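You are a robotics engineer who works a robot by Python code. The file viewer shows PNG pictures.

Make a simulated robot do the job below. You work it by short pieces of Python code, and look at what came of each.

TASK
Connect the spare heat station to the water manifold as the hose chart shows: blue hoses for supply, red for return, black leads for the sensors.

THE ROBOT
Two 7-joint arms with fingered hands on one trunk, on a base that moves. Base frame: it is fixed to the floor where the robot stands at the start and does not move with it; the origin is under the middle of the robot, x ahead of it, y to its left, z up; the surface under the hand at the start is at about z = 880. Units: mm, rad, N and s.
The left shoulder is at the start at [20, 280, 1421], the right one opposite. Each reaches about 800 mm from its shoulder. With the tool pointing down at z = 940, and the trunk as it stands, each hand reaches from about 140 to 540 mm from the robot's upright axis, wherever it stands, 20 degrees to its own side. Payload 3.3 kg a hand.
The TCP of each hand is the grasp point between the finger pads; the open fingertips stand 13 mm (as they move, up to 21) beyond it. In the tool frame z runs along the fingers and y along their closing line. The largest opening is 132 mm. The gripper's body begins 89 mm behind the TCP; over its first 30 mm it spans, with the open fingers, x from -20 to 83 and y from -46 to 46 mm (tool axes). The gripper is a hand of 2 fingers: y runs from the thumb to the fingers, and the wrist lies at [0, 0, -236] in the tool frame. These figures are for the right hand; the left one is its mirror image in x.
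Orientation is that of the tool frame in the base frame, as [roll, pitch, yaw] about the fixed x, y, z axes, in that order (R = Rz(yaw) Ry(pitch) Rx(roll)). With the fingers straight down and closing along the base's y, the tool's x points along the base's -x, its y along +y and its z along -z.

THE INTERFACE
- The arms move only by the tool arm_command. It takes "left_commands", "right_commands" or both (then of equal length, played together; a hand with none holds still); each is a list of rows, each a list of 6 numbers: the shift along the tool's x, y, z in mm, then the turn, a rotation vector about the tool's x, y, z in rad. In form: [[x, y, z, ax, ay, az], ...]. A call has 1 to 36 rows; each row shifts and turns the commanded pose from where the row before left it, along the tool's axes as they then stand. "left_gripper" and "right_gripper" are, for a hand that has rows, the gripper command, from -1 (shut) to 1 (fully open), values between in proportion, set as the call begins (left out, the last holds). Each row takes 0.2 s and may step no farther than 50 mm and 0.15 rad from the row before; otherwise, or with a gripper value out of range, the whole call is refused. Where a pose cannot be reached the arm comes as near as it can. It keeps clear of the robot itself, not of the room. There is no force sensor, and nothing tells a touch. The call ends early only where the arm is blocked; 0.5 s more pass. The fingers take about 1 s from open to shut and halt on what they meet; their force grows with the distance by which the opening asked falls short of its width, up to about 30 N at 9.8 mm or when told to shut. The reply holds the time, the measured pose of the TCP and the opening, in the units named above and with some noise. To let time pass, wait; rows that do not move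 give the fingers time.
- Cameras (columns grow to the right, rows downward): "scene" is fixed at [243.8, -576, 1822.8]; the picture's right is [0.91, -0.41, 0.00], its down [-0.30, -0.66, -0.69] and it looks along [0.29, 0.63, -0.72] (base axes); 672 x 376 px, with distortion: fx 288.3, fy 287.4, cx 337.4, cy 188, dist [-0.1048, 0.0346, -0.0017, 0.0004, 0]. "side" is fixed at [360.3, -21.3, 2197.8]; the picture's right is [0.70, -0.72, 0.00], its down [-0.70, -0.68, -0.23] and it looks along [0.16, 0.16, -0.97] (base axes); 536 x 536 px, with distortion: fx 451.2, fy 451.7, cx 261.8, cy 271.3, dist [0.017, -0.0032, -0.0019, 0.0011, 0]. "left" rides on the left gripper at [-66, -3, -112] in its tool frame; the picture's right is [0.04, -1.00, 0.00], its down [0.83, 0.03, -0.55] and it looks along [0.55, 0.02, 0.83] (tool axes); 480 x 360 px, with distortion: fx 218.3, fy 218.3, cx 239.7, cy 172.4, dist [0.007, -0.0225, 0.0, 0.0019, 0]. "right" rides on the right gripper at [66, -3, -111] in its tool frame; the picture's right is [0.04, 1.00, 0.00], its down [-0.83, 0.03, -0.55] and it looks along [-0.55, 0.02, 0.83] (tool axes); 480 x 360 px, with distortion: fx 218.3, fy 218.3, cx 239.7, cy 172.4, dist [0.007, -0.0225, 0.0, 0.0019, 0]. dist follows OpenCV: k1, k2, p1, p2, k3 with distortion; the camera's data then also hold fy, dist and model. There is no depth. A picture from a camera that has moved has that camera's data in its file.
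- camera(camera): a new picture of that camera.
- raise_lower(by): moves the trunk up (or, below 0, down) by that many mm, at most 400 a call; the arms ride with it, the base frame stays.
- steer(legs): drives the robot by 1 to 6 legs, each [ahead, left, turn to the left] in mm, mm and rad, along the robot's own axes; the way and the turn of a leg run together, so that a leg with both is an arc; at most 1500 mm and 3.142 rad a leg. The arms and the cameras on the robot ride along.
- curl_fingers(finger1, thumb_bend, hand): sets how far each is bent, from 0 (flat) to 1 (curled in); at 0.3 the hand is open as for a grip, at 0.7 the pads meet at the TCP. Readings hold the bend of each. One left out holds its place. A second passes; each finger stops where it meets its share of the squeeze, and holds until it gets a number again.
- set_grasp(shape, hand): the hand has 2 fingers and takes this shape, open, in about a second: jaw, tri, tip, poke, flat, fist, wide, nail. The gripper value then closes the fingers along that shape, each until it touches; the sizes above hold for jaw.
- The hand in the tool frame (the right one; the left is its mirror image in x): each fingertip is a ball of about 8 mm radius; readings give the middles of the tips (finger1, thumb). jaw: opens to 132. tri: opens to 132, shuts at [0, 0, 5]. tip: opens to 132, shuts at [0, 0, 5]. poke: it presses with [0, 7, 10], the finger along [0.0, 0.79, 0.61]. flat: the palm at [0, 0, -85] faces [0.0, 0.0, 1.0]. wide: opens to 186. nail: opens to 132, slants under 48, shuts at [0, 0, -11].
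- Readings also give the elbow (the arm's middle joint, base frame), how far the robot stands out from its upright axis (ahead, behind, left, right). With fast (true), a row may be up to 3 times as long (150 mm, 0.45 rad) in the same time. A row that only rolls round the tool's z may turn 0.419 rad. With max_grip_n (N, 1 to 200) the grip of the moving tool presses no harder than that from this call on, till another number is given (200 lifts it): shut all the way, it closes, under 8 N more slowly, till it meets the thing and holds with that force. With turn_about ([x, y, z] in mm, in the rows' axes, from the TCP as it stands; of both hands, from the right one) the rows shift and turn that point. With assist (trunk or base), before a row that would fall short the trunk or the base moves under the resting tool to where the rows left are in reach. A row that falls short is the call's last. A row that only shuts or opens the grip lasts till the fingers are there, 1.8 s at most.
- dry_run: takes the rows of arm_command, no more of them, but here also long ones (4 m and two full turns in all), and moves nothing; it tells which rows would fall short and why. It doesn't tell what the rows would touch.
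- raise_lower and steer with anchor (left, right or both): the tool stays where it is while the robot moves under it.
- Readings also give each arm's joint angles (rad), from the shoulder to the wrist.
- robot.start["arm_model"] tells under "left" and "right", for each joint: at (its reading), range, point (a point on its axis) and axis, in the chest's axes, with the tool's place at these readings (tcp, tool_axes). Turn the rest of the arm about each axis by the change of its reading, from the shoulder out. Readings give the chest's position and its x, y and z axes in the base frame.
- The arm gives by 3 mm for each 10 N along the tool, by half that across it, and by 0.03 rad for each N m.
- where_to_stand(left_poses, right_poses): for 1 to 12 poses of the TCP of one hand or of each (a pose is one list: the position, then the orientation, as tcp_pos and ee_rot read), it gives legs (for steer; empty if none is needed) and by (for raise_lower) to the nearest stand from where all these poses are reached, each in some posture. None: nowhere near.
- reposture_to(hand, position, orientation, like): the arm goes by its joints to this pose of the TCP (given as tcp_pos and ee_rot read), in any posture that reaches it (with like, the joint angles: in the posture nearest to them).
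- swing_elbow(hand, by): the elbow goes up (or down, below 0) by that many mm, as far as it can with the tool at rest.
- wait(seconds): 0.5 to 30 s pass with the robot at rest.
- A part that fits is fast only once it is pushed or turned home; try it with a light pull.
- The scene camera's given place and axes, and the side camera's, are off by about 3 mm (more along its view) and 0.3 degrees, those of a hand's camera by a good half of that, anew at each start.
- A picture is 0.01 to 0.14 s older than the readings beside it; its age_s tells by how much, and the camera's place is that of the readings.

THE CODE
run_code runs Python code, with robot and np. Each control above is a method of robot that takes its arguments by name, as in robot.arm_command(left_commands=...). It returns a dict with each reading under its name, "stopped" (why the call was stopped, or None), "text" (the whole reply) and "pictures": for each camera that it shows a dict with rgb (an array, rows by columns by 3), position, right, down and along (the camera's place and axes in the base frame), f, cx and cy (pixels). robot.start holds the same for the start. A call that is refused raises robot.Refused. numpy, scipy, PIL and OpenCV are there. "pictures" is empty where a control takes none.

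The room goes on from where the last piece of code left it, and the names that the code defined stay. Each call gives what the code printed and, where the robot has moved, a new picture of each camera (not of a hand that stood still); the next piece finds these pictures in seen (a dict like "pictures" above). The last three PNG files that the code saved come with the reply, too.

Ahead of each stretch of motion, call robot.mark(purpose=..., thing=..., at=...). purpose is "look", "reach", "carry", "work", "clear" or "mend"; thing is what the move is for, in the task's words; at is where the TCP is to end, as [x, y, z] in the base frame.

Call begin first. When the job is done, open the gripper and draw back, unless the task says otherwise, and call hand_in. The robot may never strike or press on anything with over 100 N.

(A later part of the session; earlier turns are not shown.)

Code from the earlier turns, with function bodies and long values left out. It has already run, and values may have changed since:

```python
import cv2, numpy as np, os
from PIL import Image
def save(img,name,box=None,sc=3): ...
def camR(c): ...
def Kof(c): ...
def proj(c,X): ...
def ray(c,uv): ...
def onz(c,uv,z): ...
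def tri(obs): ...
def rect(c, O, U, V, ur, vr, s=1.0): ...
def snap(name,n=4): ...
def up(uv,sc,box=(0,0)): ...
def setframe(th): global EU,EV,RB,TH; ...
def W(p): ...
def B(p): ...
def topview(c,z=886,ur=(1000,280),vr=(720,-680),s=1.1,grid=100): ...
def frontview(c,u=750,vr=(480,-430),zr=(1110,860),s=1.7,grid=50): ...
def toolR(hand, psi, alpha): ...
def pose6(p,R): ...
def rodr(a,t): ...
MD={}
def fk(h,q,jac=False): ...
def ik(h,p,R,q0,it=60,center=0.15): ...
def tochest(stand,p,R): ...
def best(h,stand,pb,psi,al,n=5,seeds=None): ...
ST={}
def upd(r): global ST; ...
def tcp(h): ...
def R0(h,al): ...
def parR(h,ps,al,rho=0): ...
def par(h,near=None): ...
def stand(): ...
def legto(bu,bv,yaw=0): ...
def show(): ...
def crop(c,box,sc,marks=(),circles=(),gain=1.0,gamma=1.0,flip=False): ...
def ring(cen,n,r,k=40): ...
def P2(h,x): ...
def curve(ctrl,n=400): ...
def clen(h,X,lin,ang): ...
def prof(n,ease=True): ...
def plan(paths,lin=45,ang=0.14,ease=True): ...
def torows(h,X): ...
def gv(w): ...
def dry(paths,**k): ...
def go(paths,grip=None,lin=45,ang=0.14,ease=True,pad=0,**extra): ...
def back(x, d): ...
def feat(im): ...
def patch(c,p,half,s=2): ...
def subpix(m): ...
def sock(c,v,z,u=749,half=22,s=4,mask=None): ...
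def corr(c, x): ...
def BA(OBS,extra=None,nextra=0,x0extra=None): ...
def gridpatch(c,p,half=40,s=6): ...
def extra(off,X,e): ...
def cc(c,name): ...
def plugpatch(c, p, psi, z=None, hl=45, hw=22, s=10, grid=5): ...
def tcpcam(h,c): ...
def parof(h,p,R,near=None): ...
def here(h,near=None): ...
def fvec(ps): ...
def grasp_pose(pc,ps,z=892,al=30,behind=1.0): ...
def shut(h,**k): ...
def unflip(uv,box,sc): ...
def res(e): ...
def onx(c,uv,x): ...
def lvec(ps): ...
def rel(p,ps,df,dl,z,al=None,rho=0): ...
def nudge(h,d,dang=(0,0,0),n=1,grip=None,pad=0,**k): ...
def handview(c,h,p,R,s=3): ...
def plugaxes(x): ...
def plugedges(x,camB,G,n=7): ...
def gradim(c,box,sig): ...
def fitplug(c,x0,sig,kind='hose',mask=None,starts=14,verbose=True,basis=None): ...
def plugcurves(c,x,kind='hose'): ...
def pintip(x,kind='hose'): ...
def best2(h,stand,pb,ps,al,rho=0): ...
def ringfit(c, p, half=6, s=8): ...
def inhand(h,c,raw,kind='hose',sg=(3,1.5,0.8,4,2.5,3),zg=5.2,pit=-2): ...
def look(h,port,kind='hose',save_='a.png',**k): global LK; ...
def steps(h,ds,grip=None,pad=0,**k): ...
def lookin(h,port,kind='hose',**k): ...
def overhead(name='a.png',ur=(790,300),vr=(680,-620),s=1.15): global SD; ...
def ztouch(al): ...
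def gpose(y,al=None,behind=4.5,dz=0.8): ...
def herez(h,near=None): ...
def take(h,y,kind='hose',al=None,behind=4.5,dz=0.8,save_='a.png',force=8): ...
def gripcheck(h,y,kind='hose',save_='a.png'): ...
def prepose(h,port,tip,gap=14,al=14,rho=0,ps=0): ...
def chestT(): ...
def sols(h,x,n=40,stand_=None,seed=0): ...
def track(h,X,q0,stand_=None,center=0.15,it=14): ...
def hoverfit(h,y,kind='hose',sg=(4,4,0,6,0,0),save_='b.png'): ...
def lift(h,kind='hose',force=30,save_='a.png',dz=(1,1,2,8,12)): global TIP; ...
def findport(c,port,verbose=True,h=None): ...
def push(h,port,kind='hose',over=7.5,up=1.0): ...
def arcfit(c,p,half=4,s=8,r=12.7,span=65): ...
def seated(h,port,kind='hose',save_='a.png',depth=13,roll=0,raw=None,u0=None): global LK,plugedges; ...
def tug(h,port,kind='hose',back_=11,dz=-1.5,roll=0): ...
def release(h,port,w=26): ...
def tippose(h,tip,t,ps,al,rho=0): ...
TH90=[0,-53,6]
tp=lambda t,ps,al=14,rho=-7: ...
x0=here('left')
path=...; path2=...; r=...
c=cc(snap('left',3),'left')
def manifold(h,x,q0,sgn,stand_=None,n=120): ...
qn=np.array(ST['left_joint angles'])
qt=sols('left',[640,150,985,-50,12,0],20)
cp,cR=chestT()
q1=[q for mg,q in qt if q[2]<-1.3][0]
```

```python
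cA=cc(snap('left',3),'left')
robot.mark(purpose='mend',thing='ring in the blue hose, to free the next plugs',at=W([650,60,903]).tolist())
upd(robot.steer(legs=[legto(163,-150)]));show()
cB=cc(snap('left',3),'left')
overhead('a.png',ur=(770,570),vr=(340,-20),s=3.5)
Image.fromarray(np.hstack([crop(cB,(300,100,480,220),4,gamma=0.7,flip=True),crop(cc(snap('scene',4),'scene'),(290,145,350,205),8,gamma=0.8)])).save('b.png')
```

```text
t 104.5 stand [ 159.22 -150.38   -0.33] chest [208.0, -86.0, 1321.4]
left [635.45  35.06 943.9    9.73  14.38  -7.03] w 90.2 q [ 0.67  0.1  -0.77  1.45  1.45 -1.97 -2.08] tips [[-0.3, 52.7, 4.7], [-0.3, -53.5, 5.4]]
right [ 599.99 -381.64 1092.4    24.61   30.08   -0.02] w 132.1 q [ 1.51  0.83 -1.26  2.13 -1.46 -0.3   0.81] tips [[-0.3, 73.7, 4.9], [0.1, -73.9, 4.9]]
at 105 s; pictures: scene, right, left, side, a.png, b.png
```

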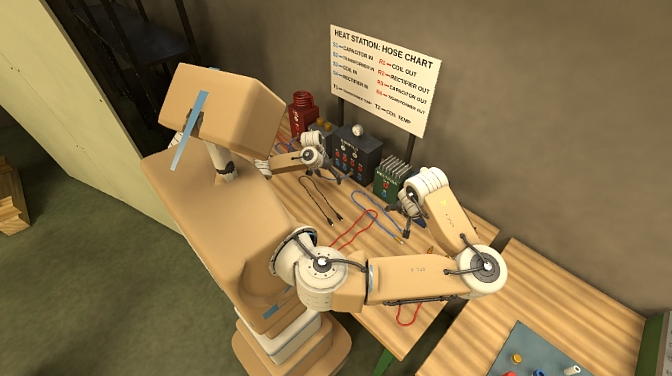

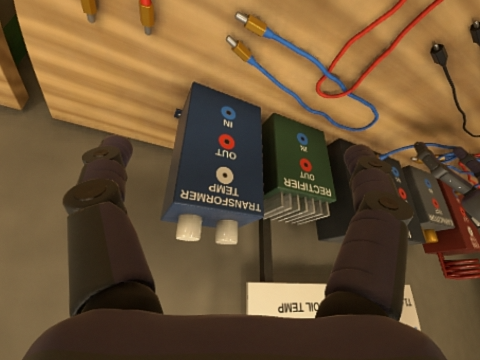

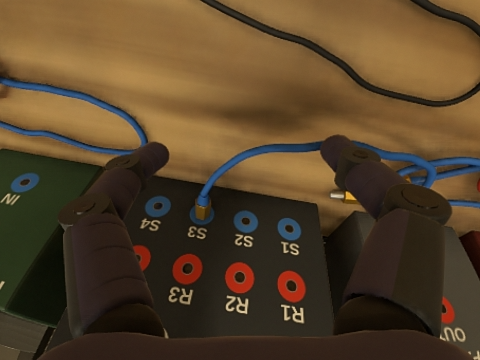

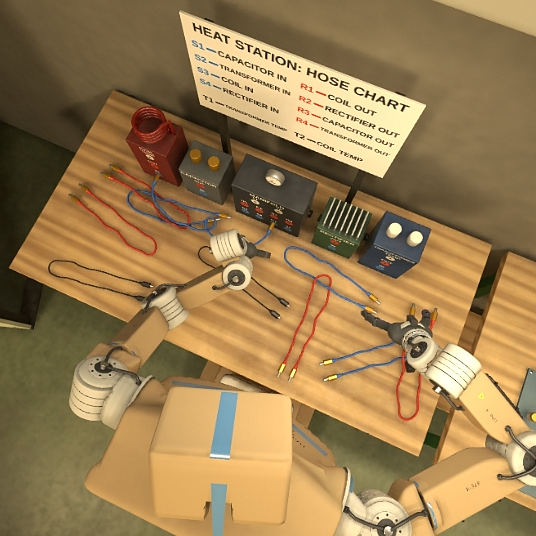

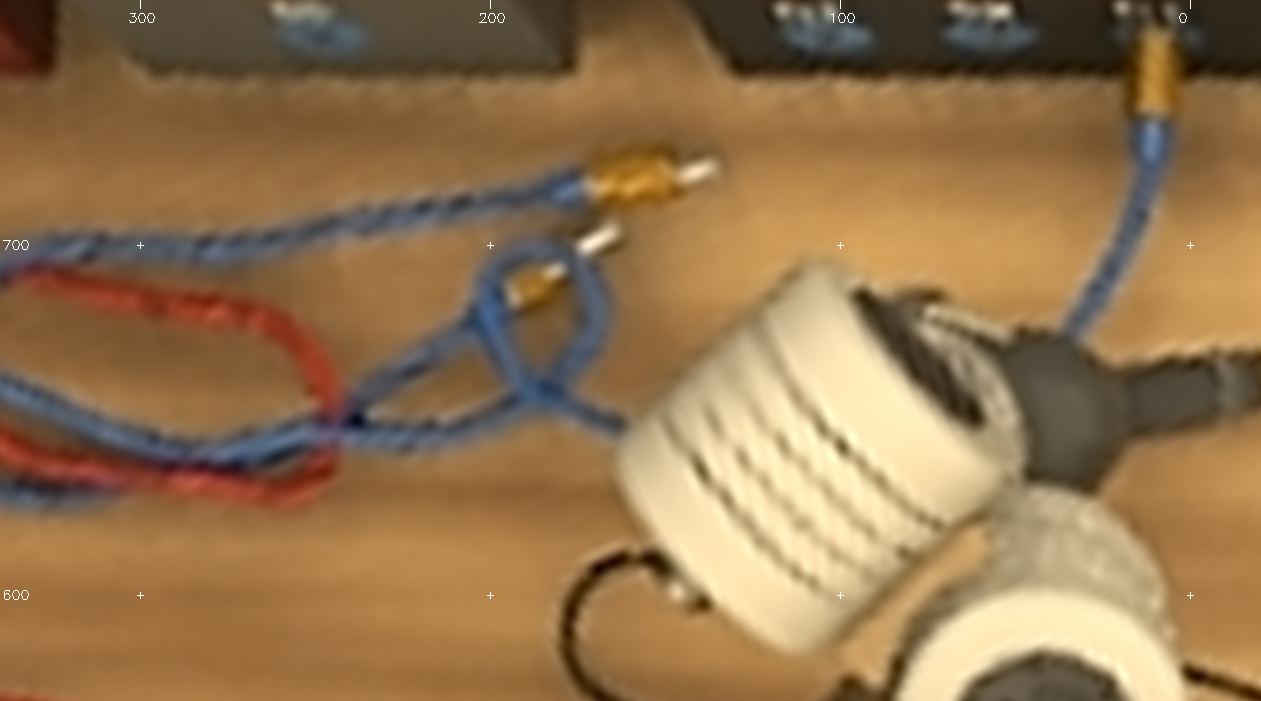

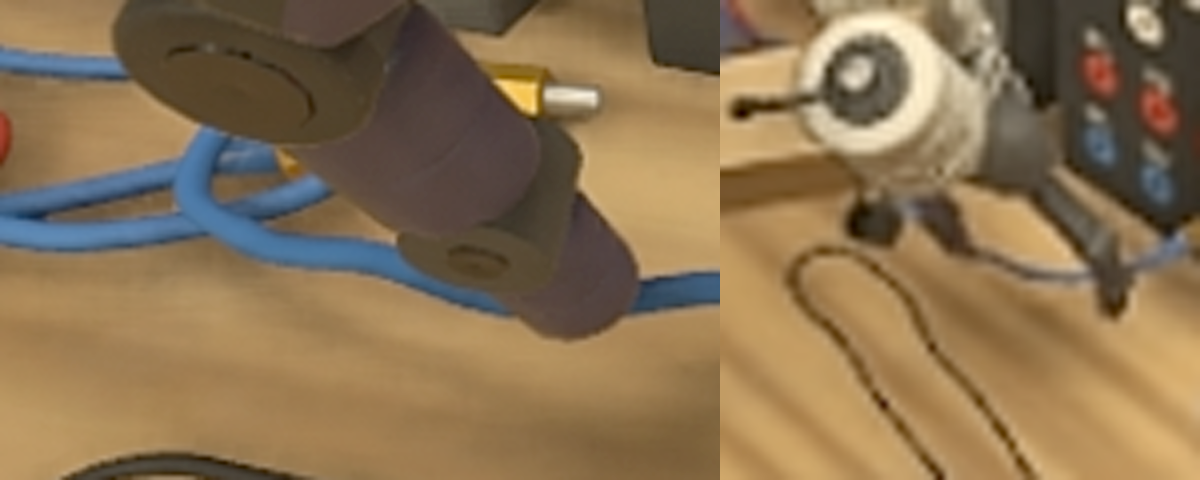

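```python
x0=here('left')
tq=lambda t,ps=-30:tippose('left',t,TH90,ps,12,-7)
pa_=[x0,tq([655,165,950],-20),tq([668,181,935]),tq([668,181,892.5])]
pb_=[pa_[-1],tq([666,140,892.5]),tq([668,84,892.5])]
rows=torows('left',plan({'left':pa_},lin=25)['left'])+torows('left',plan({'left':pb_},lin=18)['left'])
r=robot.dry_run(left_commands=rows);print(len(rows),r['text'][:200])
if 'short' not in r['text']:
    go({'left':pa_},lin=25)
    c=cc(snap('left',3),'left');Image.fromarray(crop(c,(250,70,450,220),4,gamma=0.7,flip=True)).save('a.png')
```

```text
15 every row is in reach
left fingertips at the last pose, as now bent (base frame): [[579.0, 203.0, 905.0], [597.0, 307.0, 892.0]]
left 8 rows -> [640.28 135.84 903.1  -29.9   11.95  -6.82] err [-0.7  -0.85 -1.68  0.1  -0.05  0.18] w 90.2 q [ 0.56 -0.03  0.1   1.33  0.62 -1.81 -2.75]
at 106 s; pictures: scene, left, side, a.png
```

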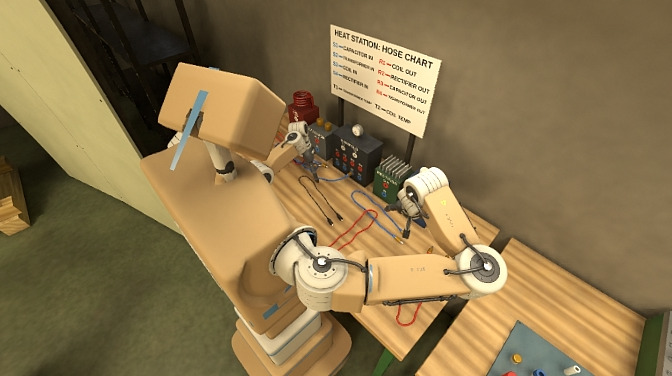

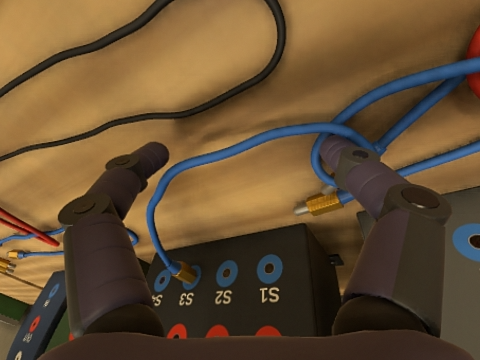

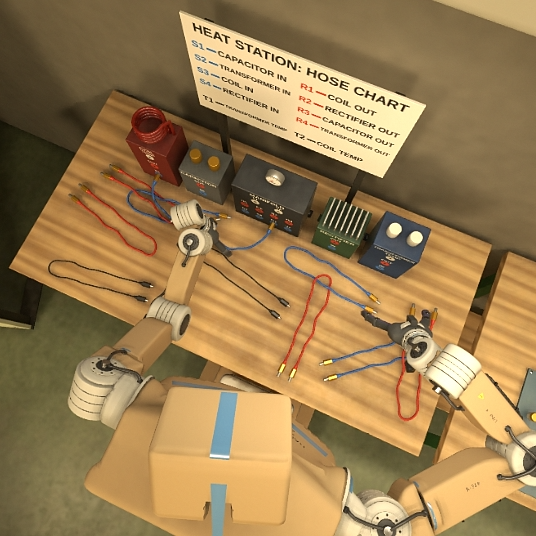

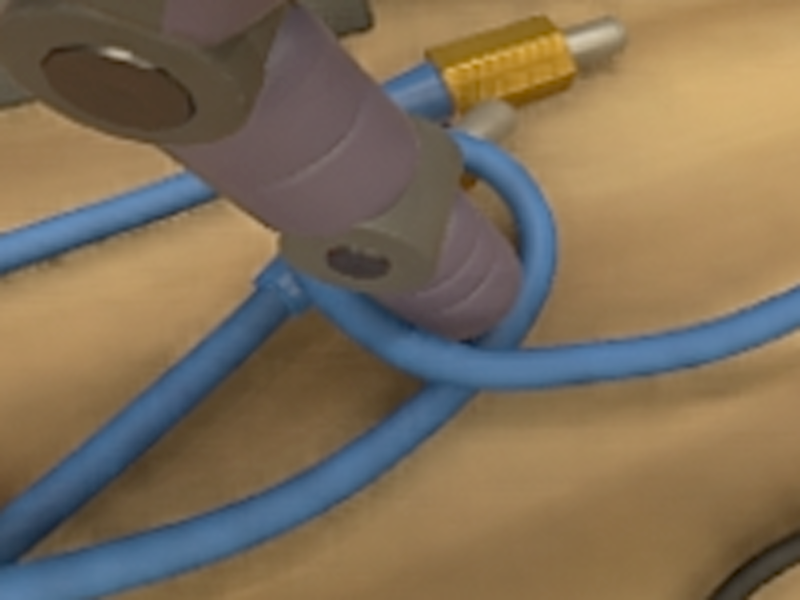

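```python
steps('left',[(0,-8,0.5),(-1,-16,0),(0,-18,0),(0,-13,0)])
c=cc(snap('left',3),'left');Image.fromarray(crop(c,(230,60,480,230),4,gamma=0.7,flip=True)).save('a.png')
```

```text
steps [640.08  79.51 905.76 -29.85  11.99  -6.89] moved [ -3.21 -56.22   2.94   0.11  -0.03   0.02] asked [ -1.  -55.    0.5   0.    0.    0. ] w 90.4 t 108.2
at 108 s; pictures: scene, left, side, a.png
```

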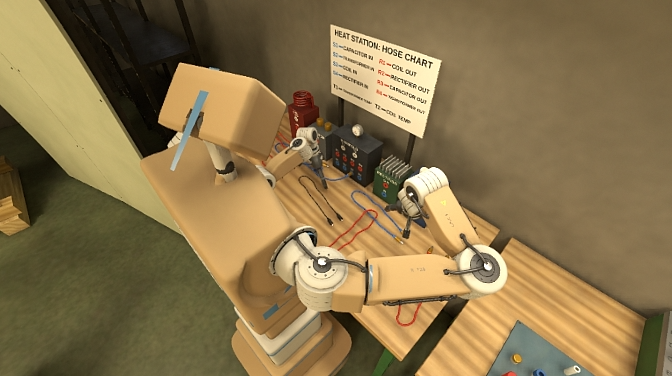

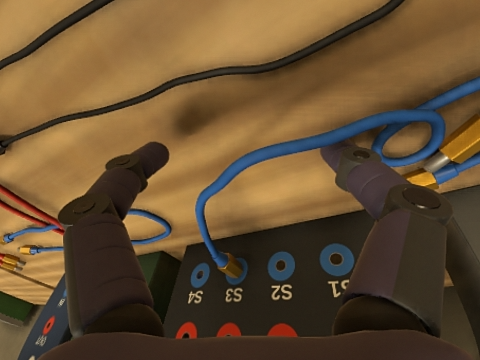

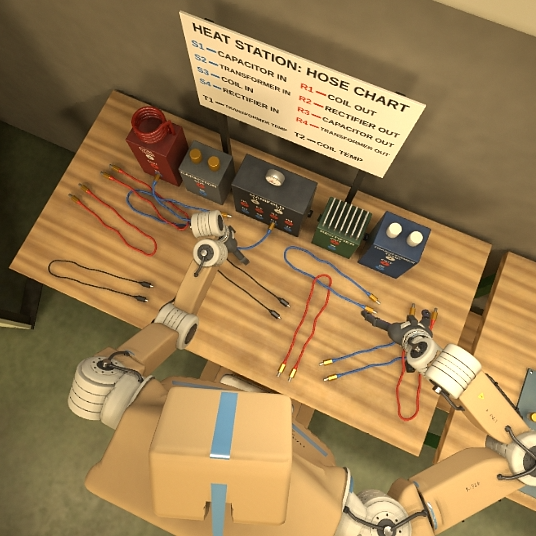

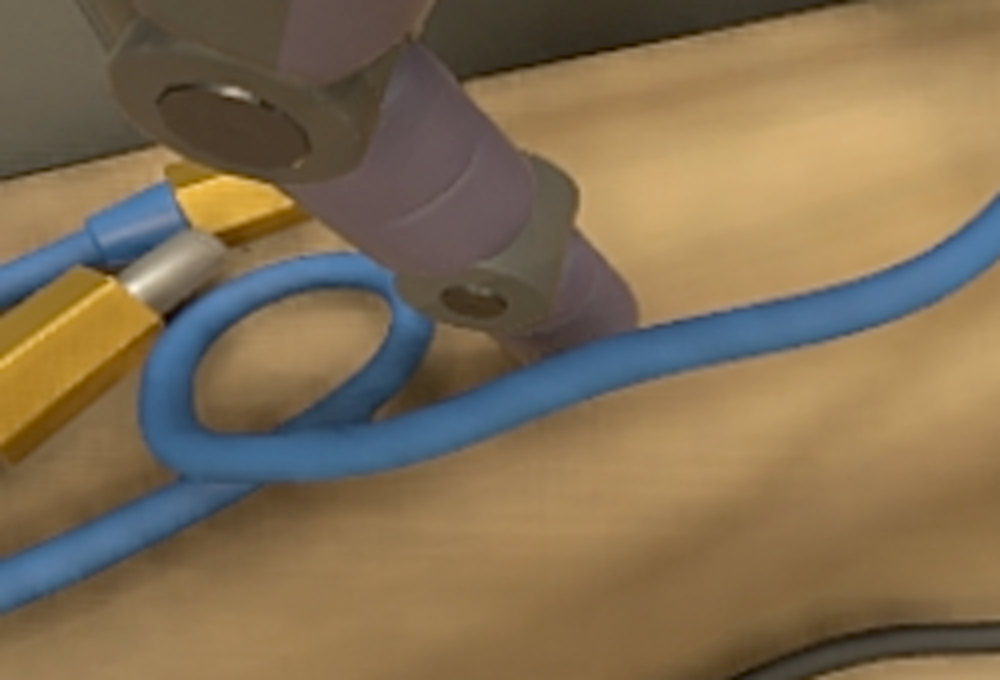

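```python
x0=here('left');print(x0)
pa_=[x0,tq([668,128,930]),tq([668,170,940]),tq([667,189,930])]
go({'left':pa_},lin=25)
c2=cc(snap('left',3),'left')
Image.fromarray(np.vstack([topview(k,886,(740,630),(240,100),5,grid=20) for k in(c,c2)])).save('a.png')
```

```text
[640.08  79.51 905.76 -29.85  11.99  -6.89]
left 5 rows -> [639.25 142.92 940.7  -29.91  12.    -6.82] err [-0.72 -1.77 -1.58  0.09  0.    0.18] w 90.4 q [ 0.57  0.    0.11  1.45  0.47 -1.94 -2.61]
at 110 s; pictures: scene, left, side, a.png
```

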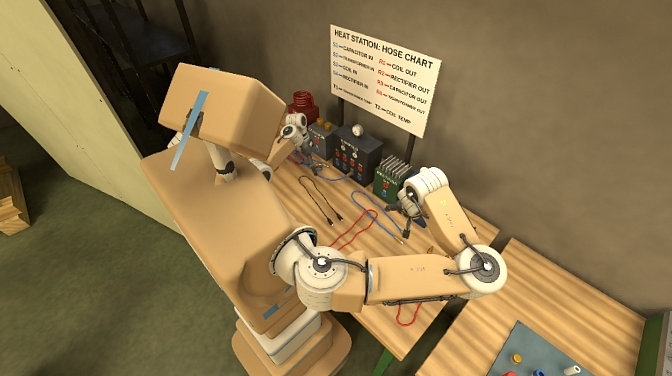

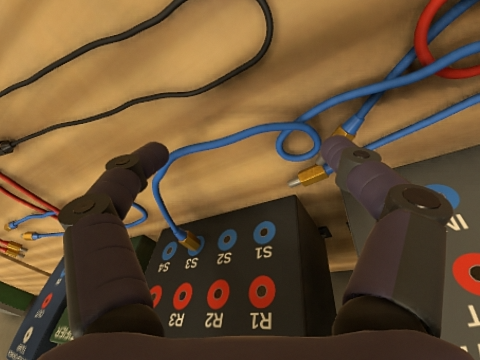

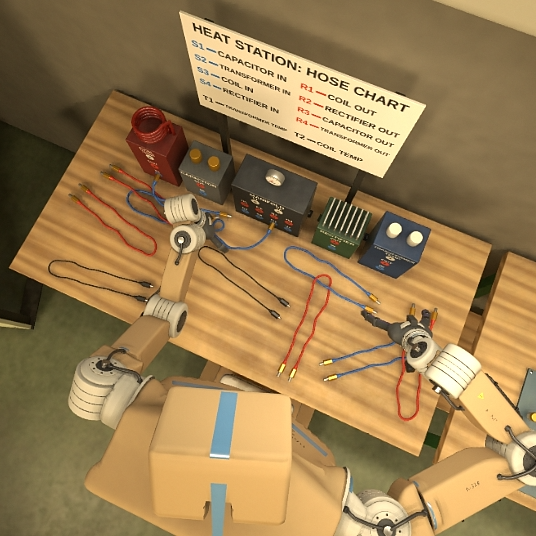

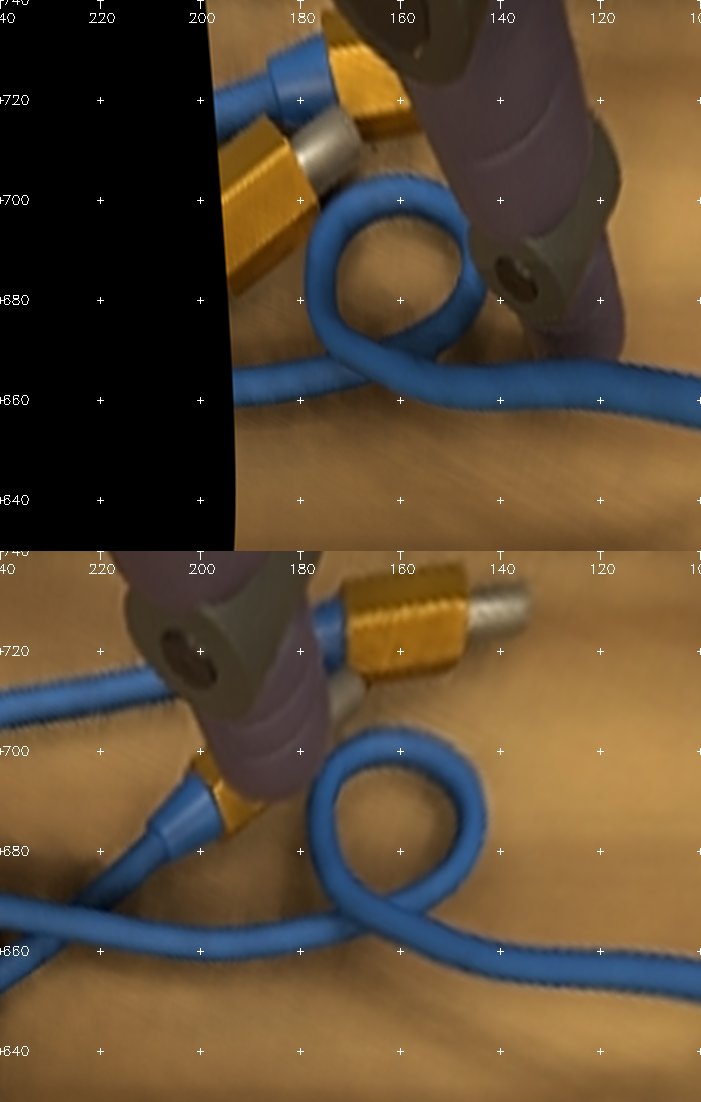

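```python
x0=here('left')
gs=np.array([647.5,124,881,-80,8,0])
pa_=[x0,[645,130,935,-70,9,0],gs+[0,0,40,0,0,0],gs]
up_=[gs,gs+[0,0,40,0,0,0],[620,130,965,-80,8,0]]
rows=torows('left',plan({'left':pa_},lin=22)['left'])+torows('left',plan({'left':up_+[[590,135,1000,-80,8,0]]},lin=22)['left'])
r=robot.dry_run(left_commands=rows);print(len(rows),r['text'][:200])
if 'short' not in r['text']:
    robot.mark(purpose='mend',thing='ring in the blue hose: open it',at=W(gs[:3]).tolist())
    go({'left':pa_},lin=22,grip={'left':gv(30)})
    c=cc(snap('left',3),'left');Image.fromarray(crop(c,(130,40,380,230),4,gamma=0.7,flip=True)).save('a.png')
```

```text
18 left hand would fall short: row 15, 16, 17, 18 (row 15: joint 6, 7 at its end (1 is at the shoulder); short by 18.0 mm and 0.0 rad; another posture of the arm reaches the last pose; with assist the ro
at 110 s; pictures: scene, side
```

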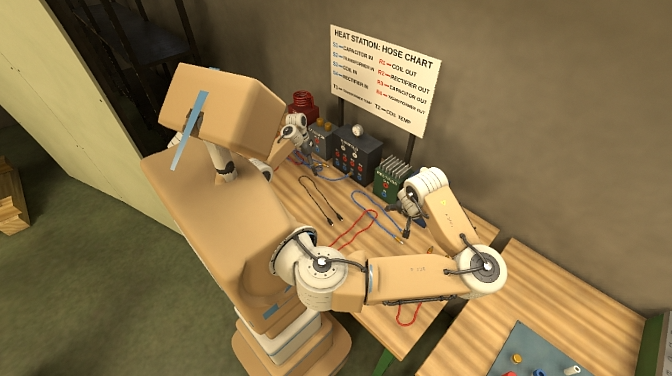

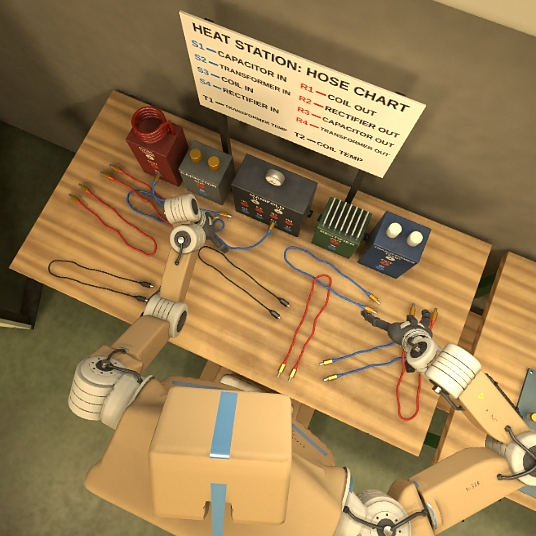

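```python
r=dry({'left':pa_},lin=22)
if 'short' not in r['text']:
    robot.mark(purpose='mend',thing='ring in the blue hose: open it',at=W(gs[:3]).tolist())
    go({'left':pa_},lin=22,grip={'left':gv(30)})
    c=cc(snap('left',3),'left');Image.fromarray(crop(c,(130,40,380,230),4,gamma=0.7,flip=True)).save('a.png')
```

```text
10 rows: every row is in reach
left fingertips at the last pose, as now bent (base frame): [[518.0, 313.0, 875.0], [610.0, 366.0, 875.0]]
left 10 rows -> [645.39 124.49 880.6  -79.95   8.19  -0.2 ] err [-2.11  0.49 -0.4   0.05  0.19 -0.2 ] w 31.4 q [ 0.63 -0.04  0.32  1.13 -0.46 -1.75 -2.75]
at 114 s; pictures: scene, left, side, a.png
```

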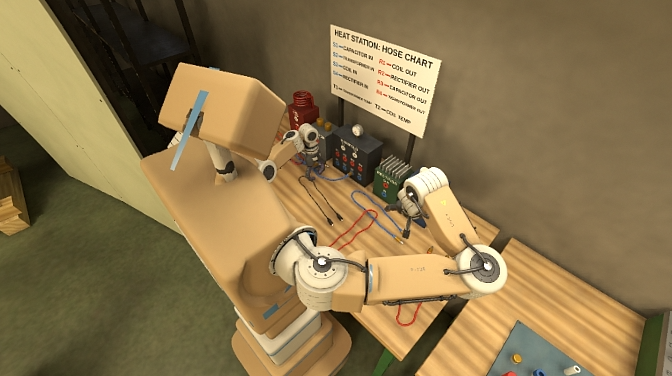

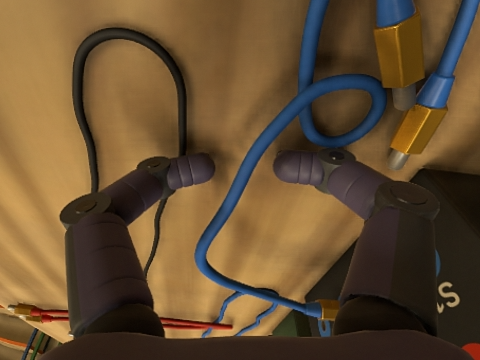

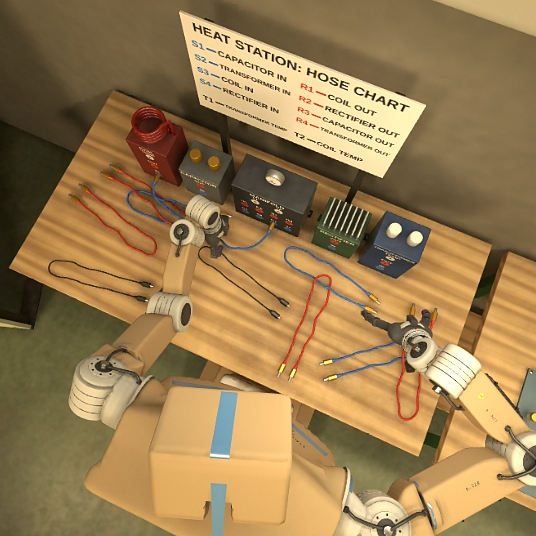

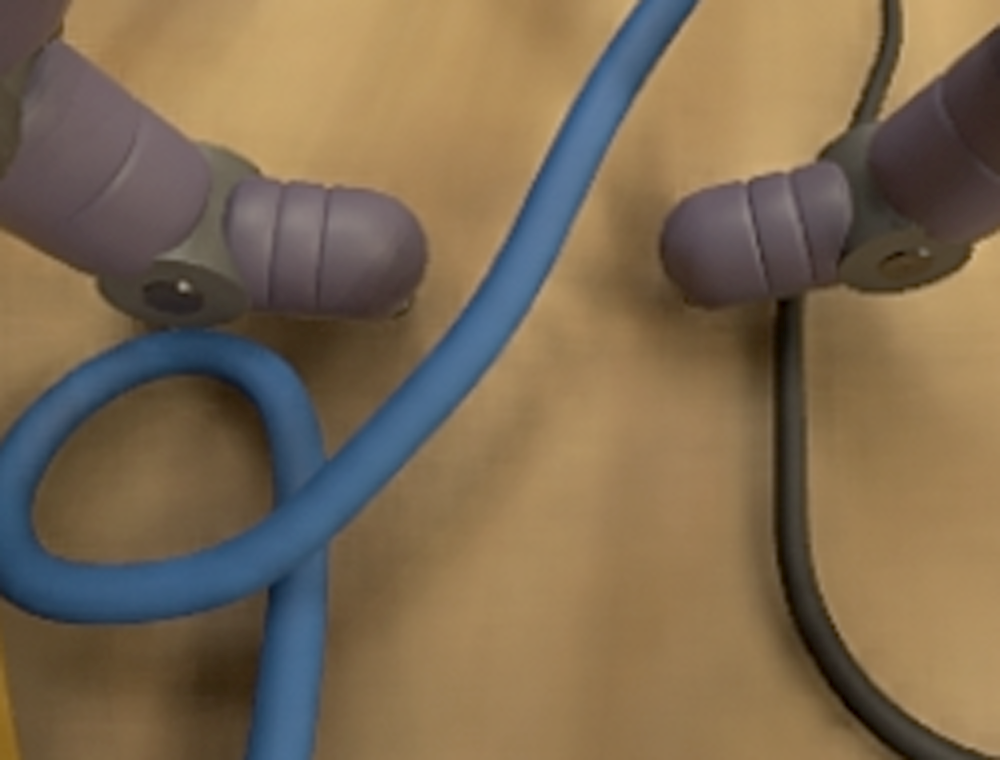

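```python
shut('left',max_grip_n=5)
upd(robot.raise_lower(by=80));print(here('left'))
c=cc(snap('left',3),'left')
overhead('a.png',ur=(770,540),vr=(440,-40),s=2.5)
```

```text
shut w 0.2 [[-0.1, 4.1, -9.8], [0.2, -9.8, -10.9]] t 115.5
[648.54 125.41 958.98 -79.9    7.99  -0.22]
at 117 s; pictures: scene, right, left, side, a.png
```

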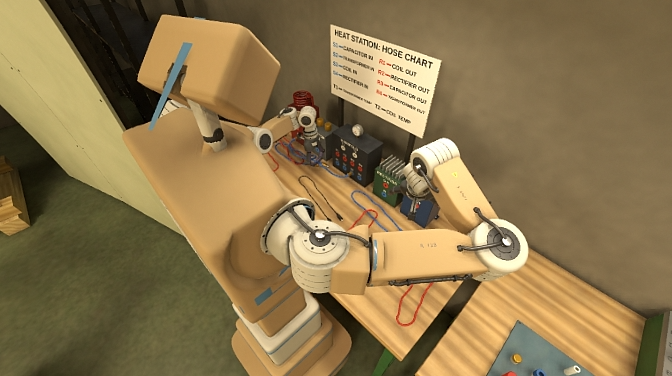

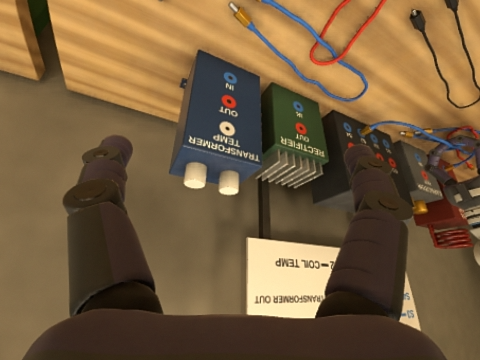

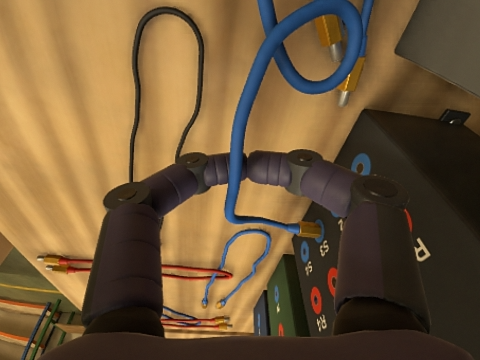

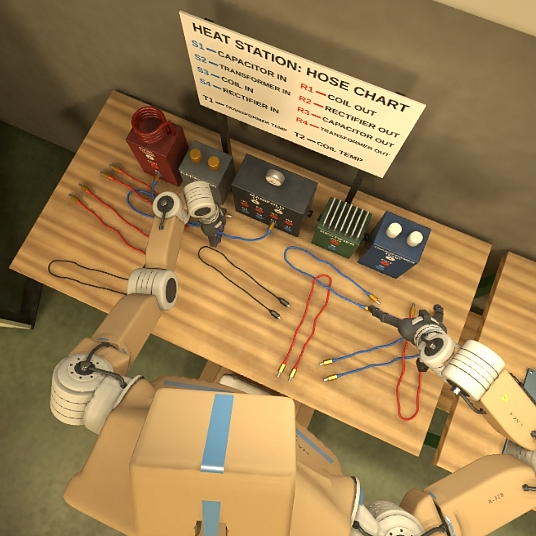

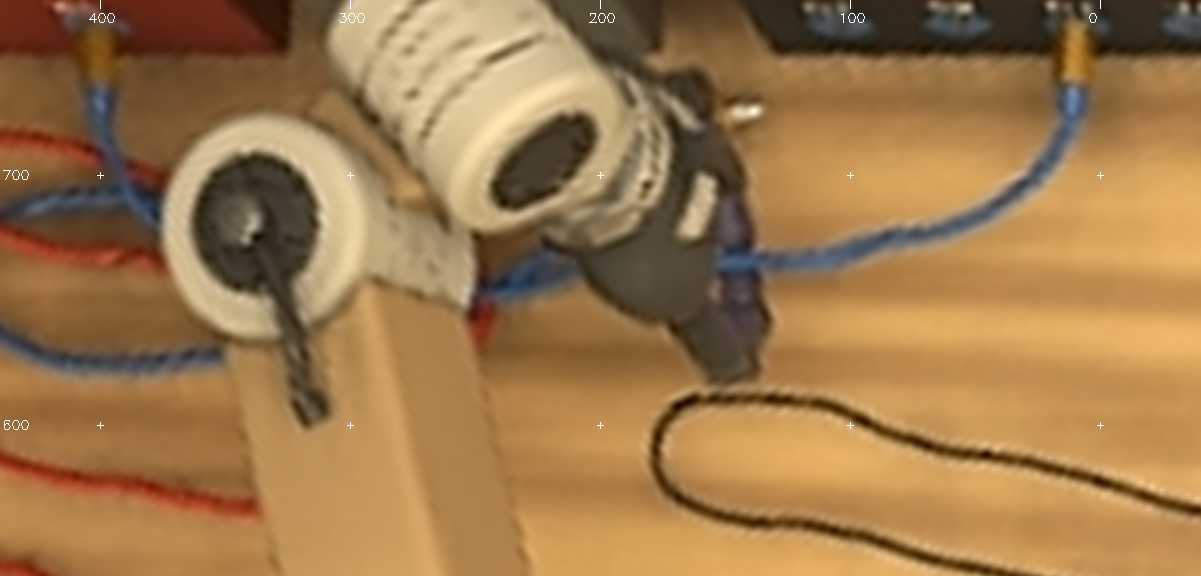

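```python
upd(robot.raise_lower(by=45))
x0=here('left');path=[x0,x0+[-45,0,0,8,0,0]]
r=dry({'left':path},lin=14)
if 'short' not in r['text']: go({'left':path},lin=14)
Image.fromarray(np.hstack([crop(snap('right',3),(350,80,480,210),5,gamma=0.7,flip=True),crop(snap('scene',4),(250,110,380,240),5,gamma=0.8)])).save('a.png')
```

```text
5 rows: every row is in reach
left fingertips at the last pose, as now bent (base frame): [[517.0, 324.0, 1016.0], [527.0, 331.0, 1017.0]]
left 5 rows -> [ 603.21  125.33 1004.6   -71.9     8.08   -0.43] err [-0.34  0.24 -0.64  0.02  0.12 -0.07] w 0.2 q [ 0.67 -0.15  0.79  1.13 -1.49 -1.98 -1.93]
at 120 s; pictures: scene, right, left, side, a.png
```

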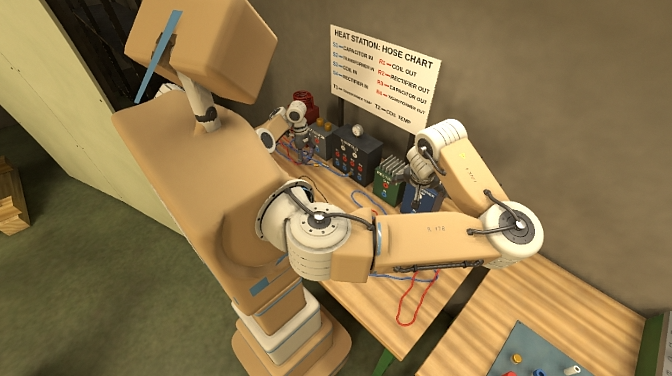

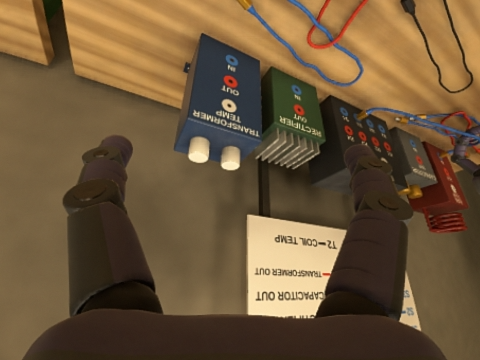

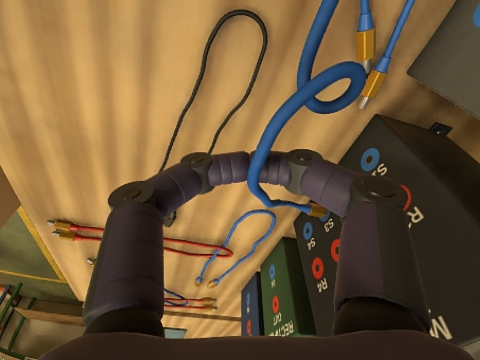

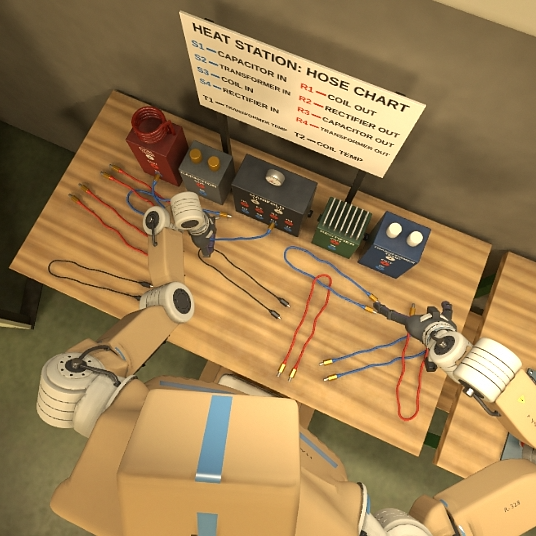

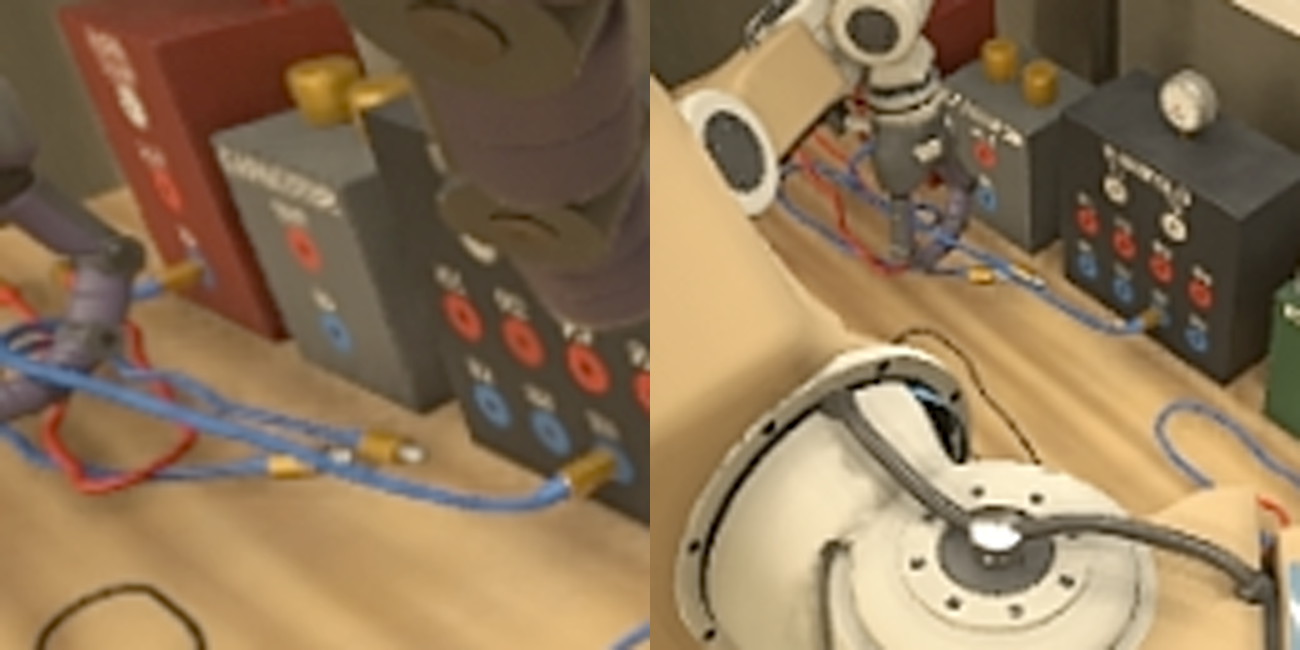

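```python
upd(robot.raise_lower(by=35));print(here('left'),ST['trunk travel left (down, up)'])
Image.fromarray(np.hstack([crop(snap('left',3),(220,0,400,230),3,gamma=0.7,flip=True),crop(snap('side',4),(130,150,290,265),6,gamma=0.8)])).save('a.png')
```

```text
[ 602.13  123.89 1036.84  -72.2     7.95   -0.67] [-761.0, 0.0]
at 126 s; pictures: scene, right, left, side, a.png
```

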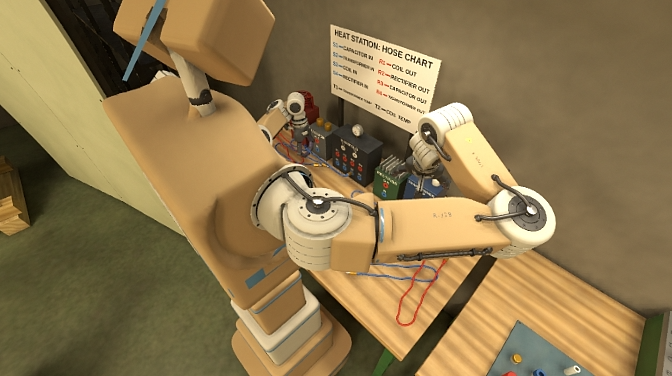

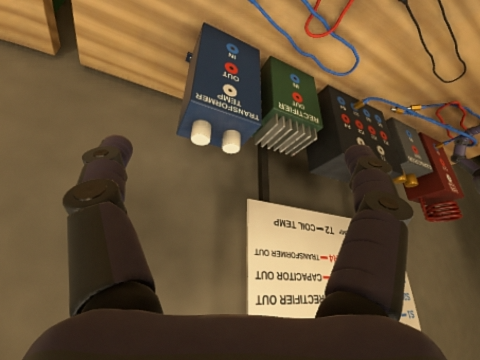

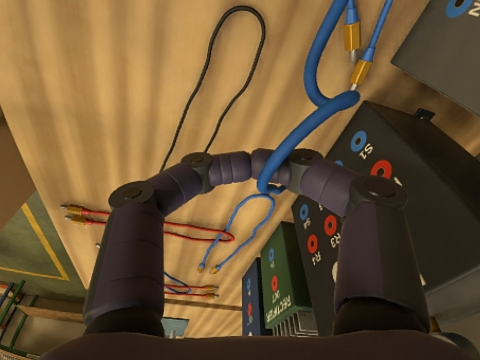

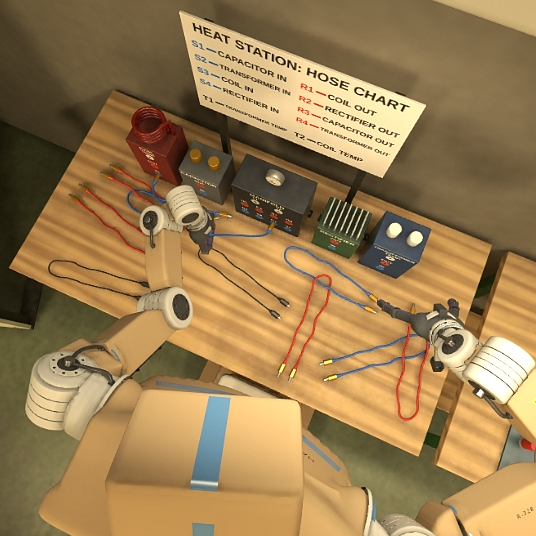

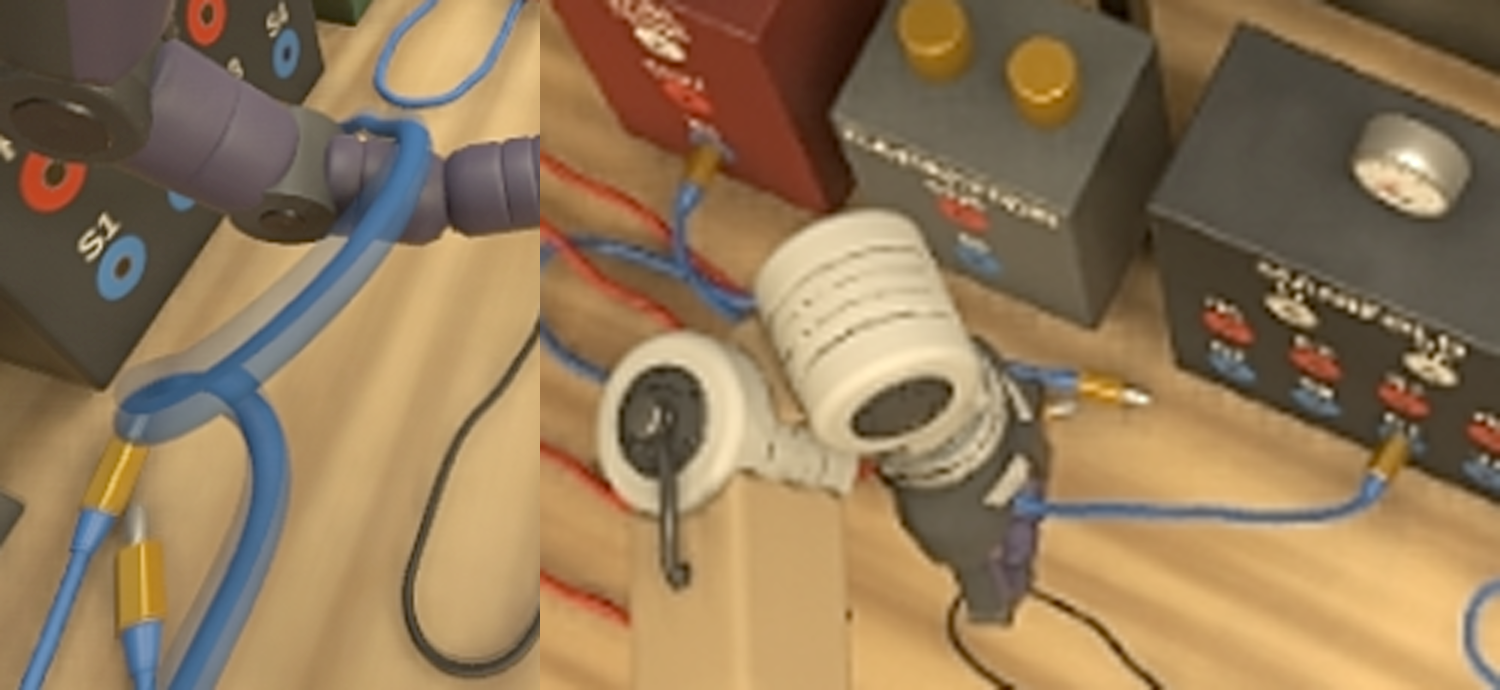

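```python
x0=here('left');path=[x0,[555,140,1000,-78,8,0],[540,160,930,-85,8,0],[540,165,886,-85,8,0]]
r=dry({'left':path},lin=22)
if 'short' not in r['text']:
    go({'left':path},lin=22)
    Image.fromarray(crop(snap('left',3),(100,0,480,230),3,gamma=0.7,flip=True)).save('a.png')
```

```text
10 rows: every row is in reach
left fingertips at the last pose, as now bent (base frame): [[448.0, 342.0, 897.0], [458.0, 346.0, 896.0]]
left 10 rows -> [540.89 164.54 888.   -84.73   8.14   0.37] err [ 0.89 -0.46  2.    0.27  0.14  0.37] w 0.2 q [ 0.33  0.2   0.15  0.96 -0.87 -1.2  -2.43]
at 133 s; pictures: scene, left, side, a.png
```

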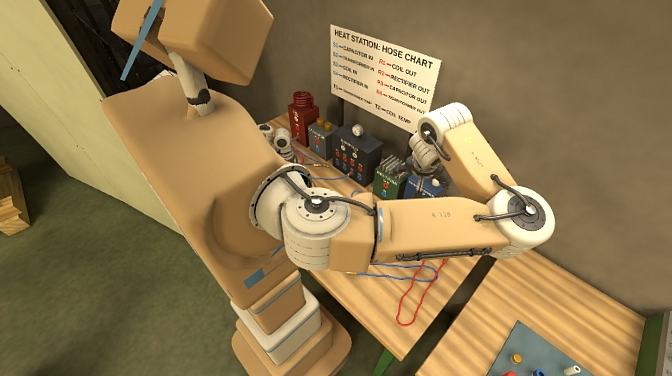

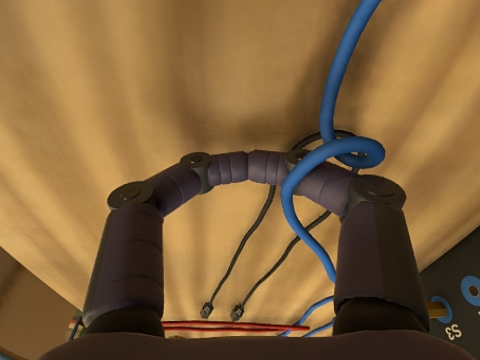

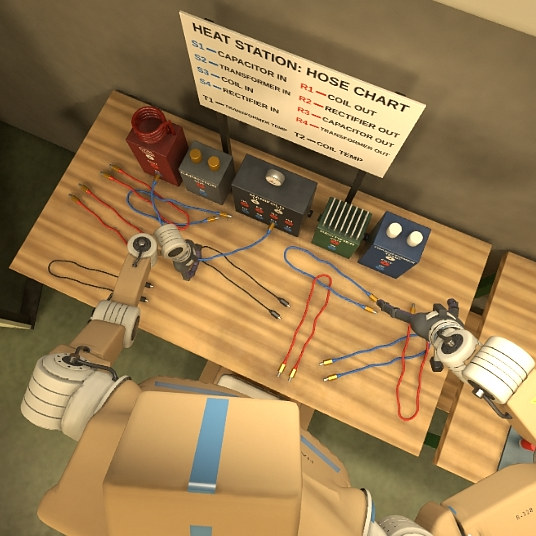

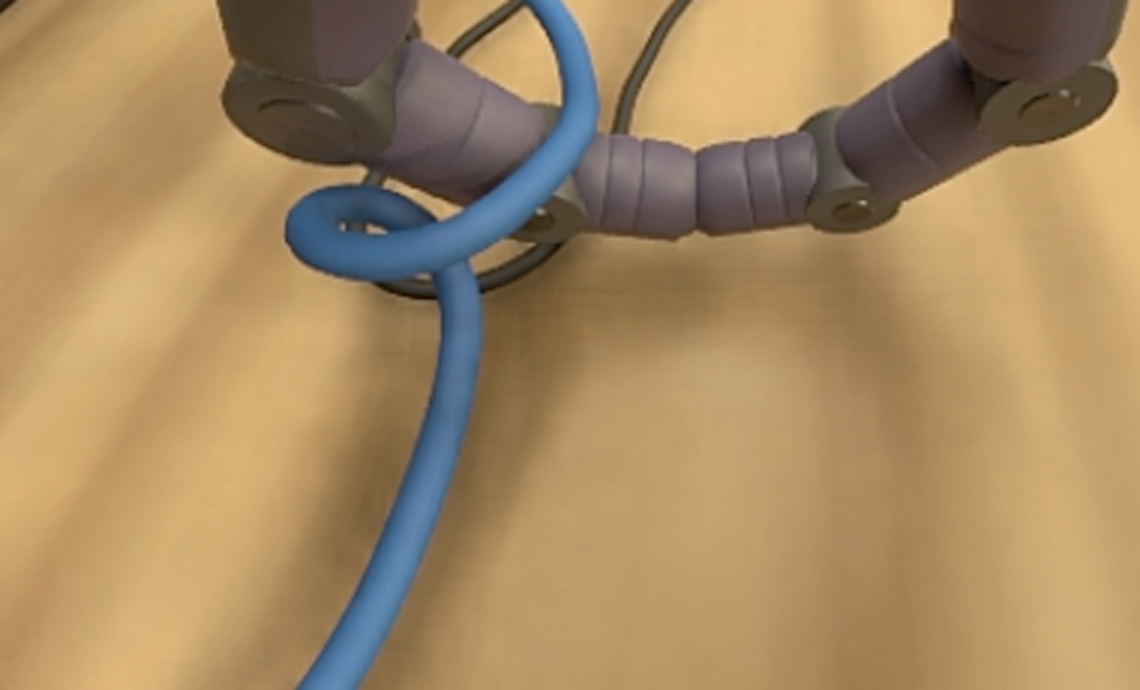

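```python
steps('left',[(-8,0,0),(-8,0,0),(-8,0,0),(-6,0,0)])
Image.fromarray(np.hstack([crop(snap('left',1),(220,0,480,340),2,gamma=0.7,flip=True),crop(snap('side',4),(130,160,290,296),5,gamma=0.8)])).save('a.png')
```

```text
steps [511.64 164.43 887.79 -85.32   7.87   0.31] moved [-31.61  -0.86  -0.21  -0.53  -0.29  -0.18] asked [-30.   0.   0.   0.   0.   0.] w 0.2 t 137.1
at 141 s; pictures: scene, left, side, a.png
```

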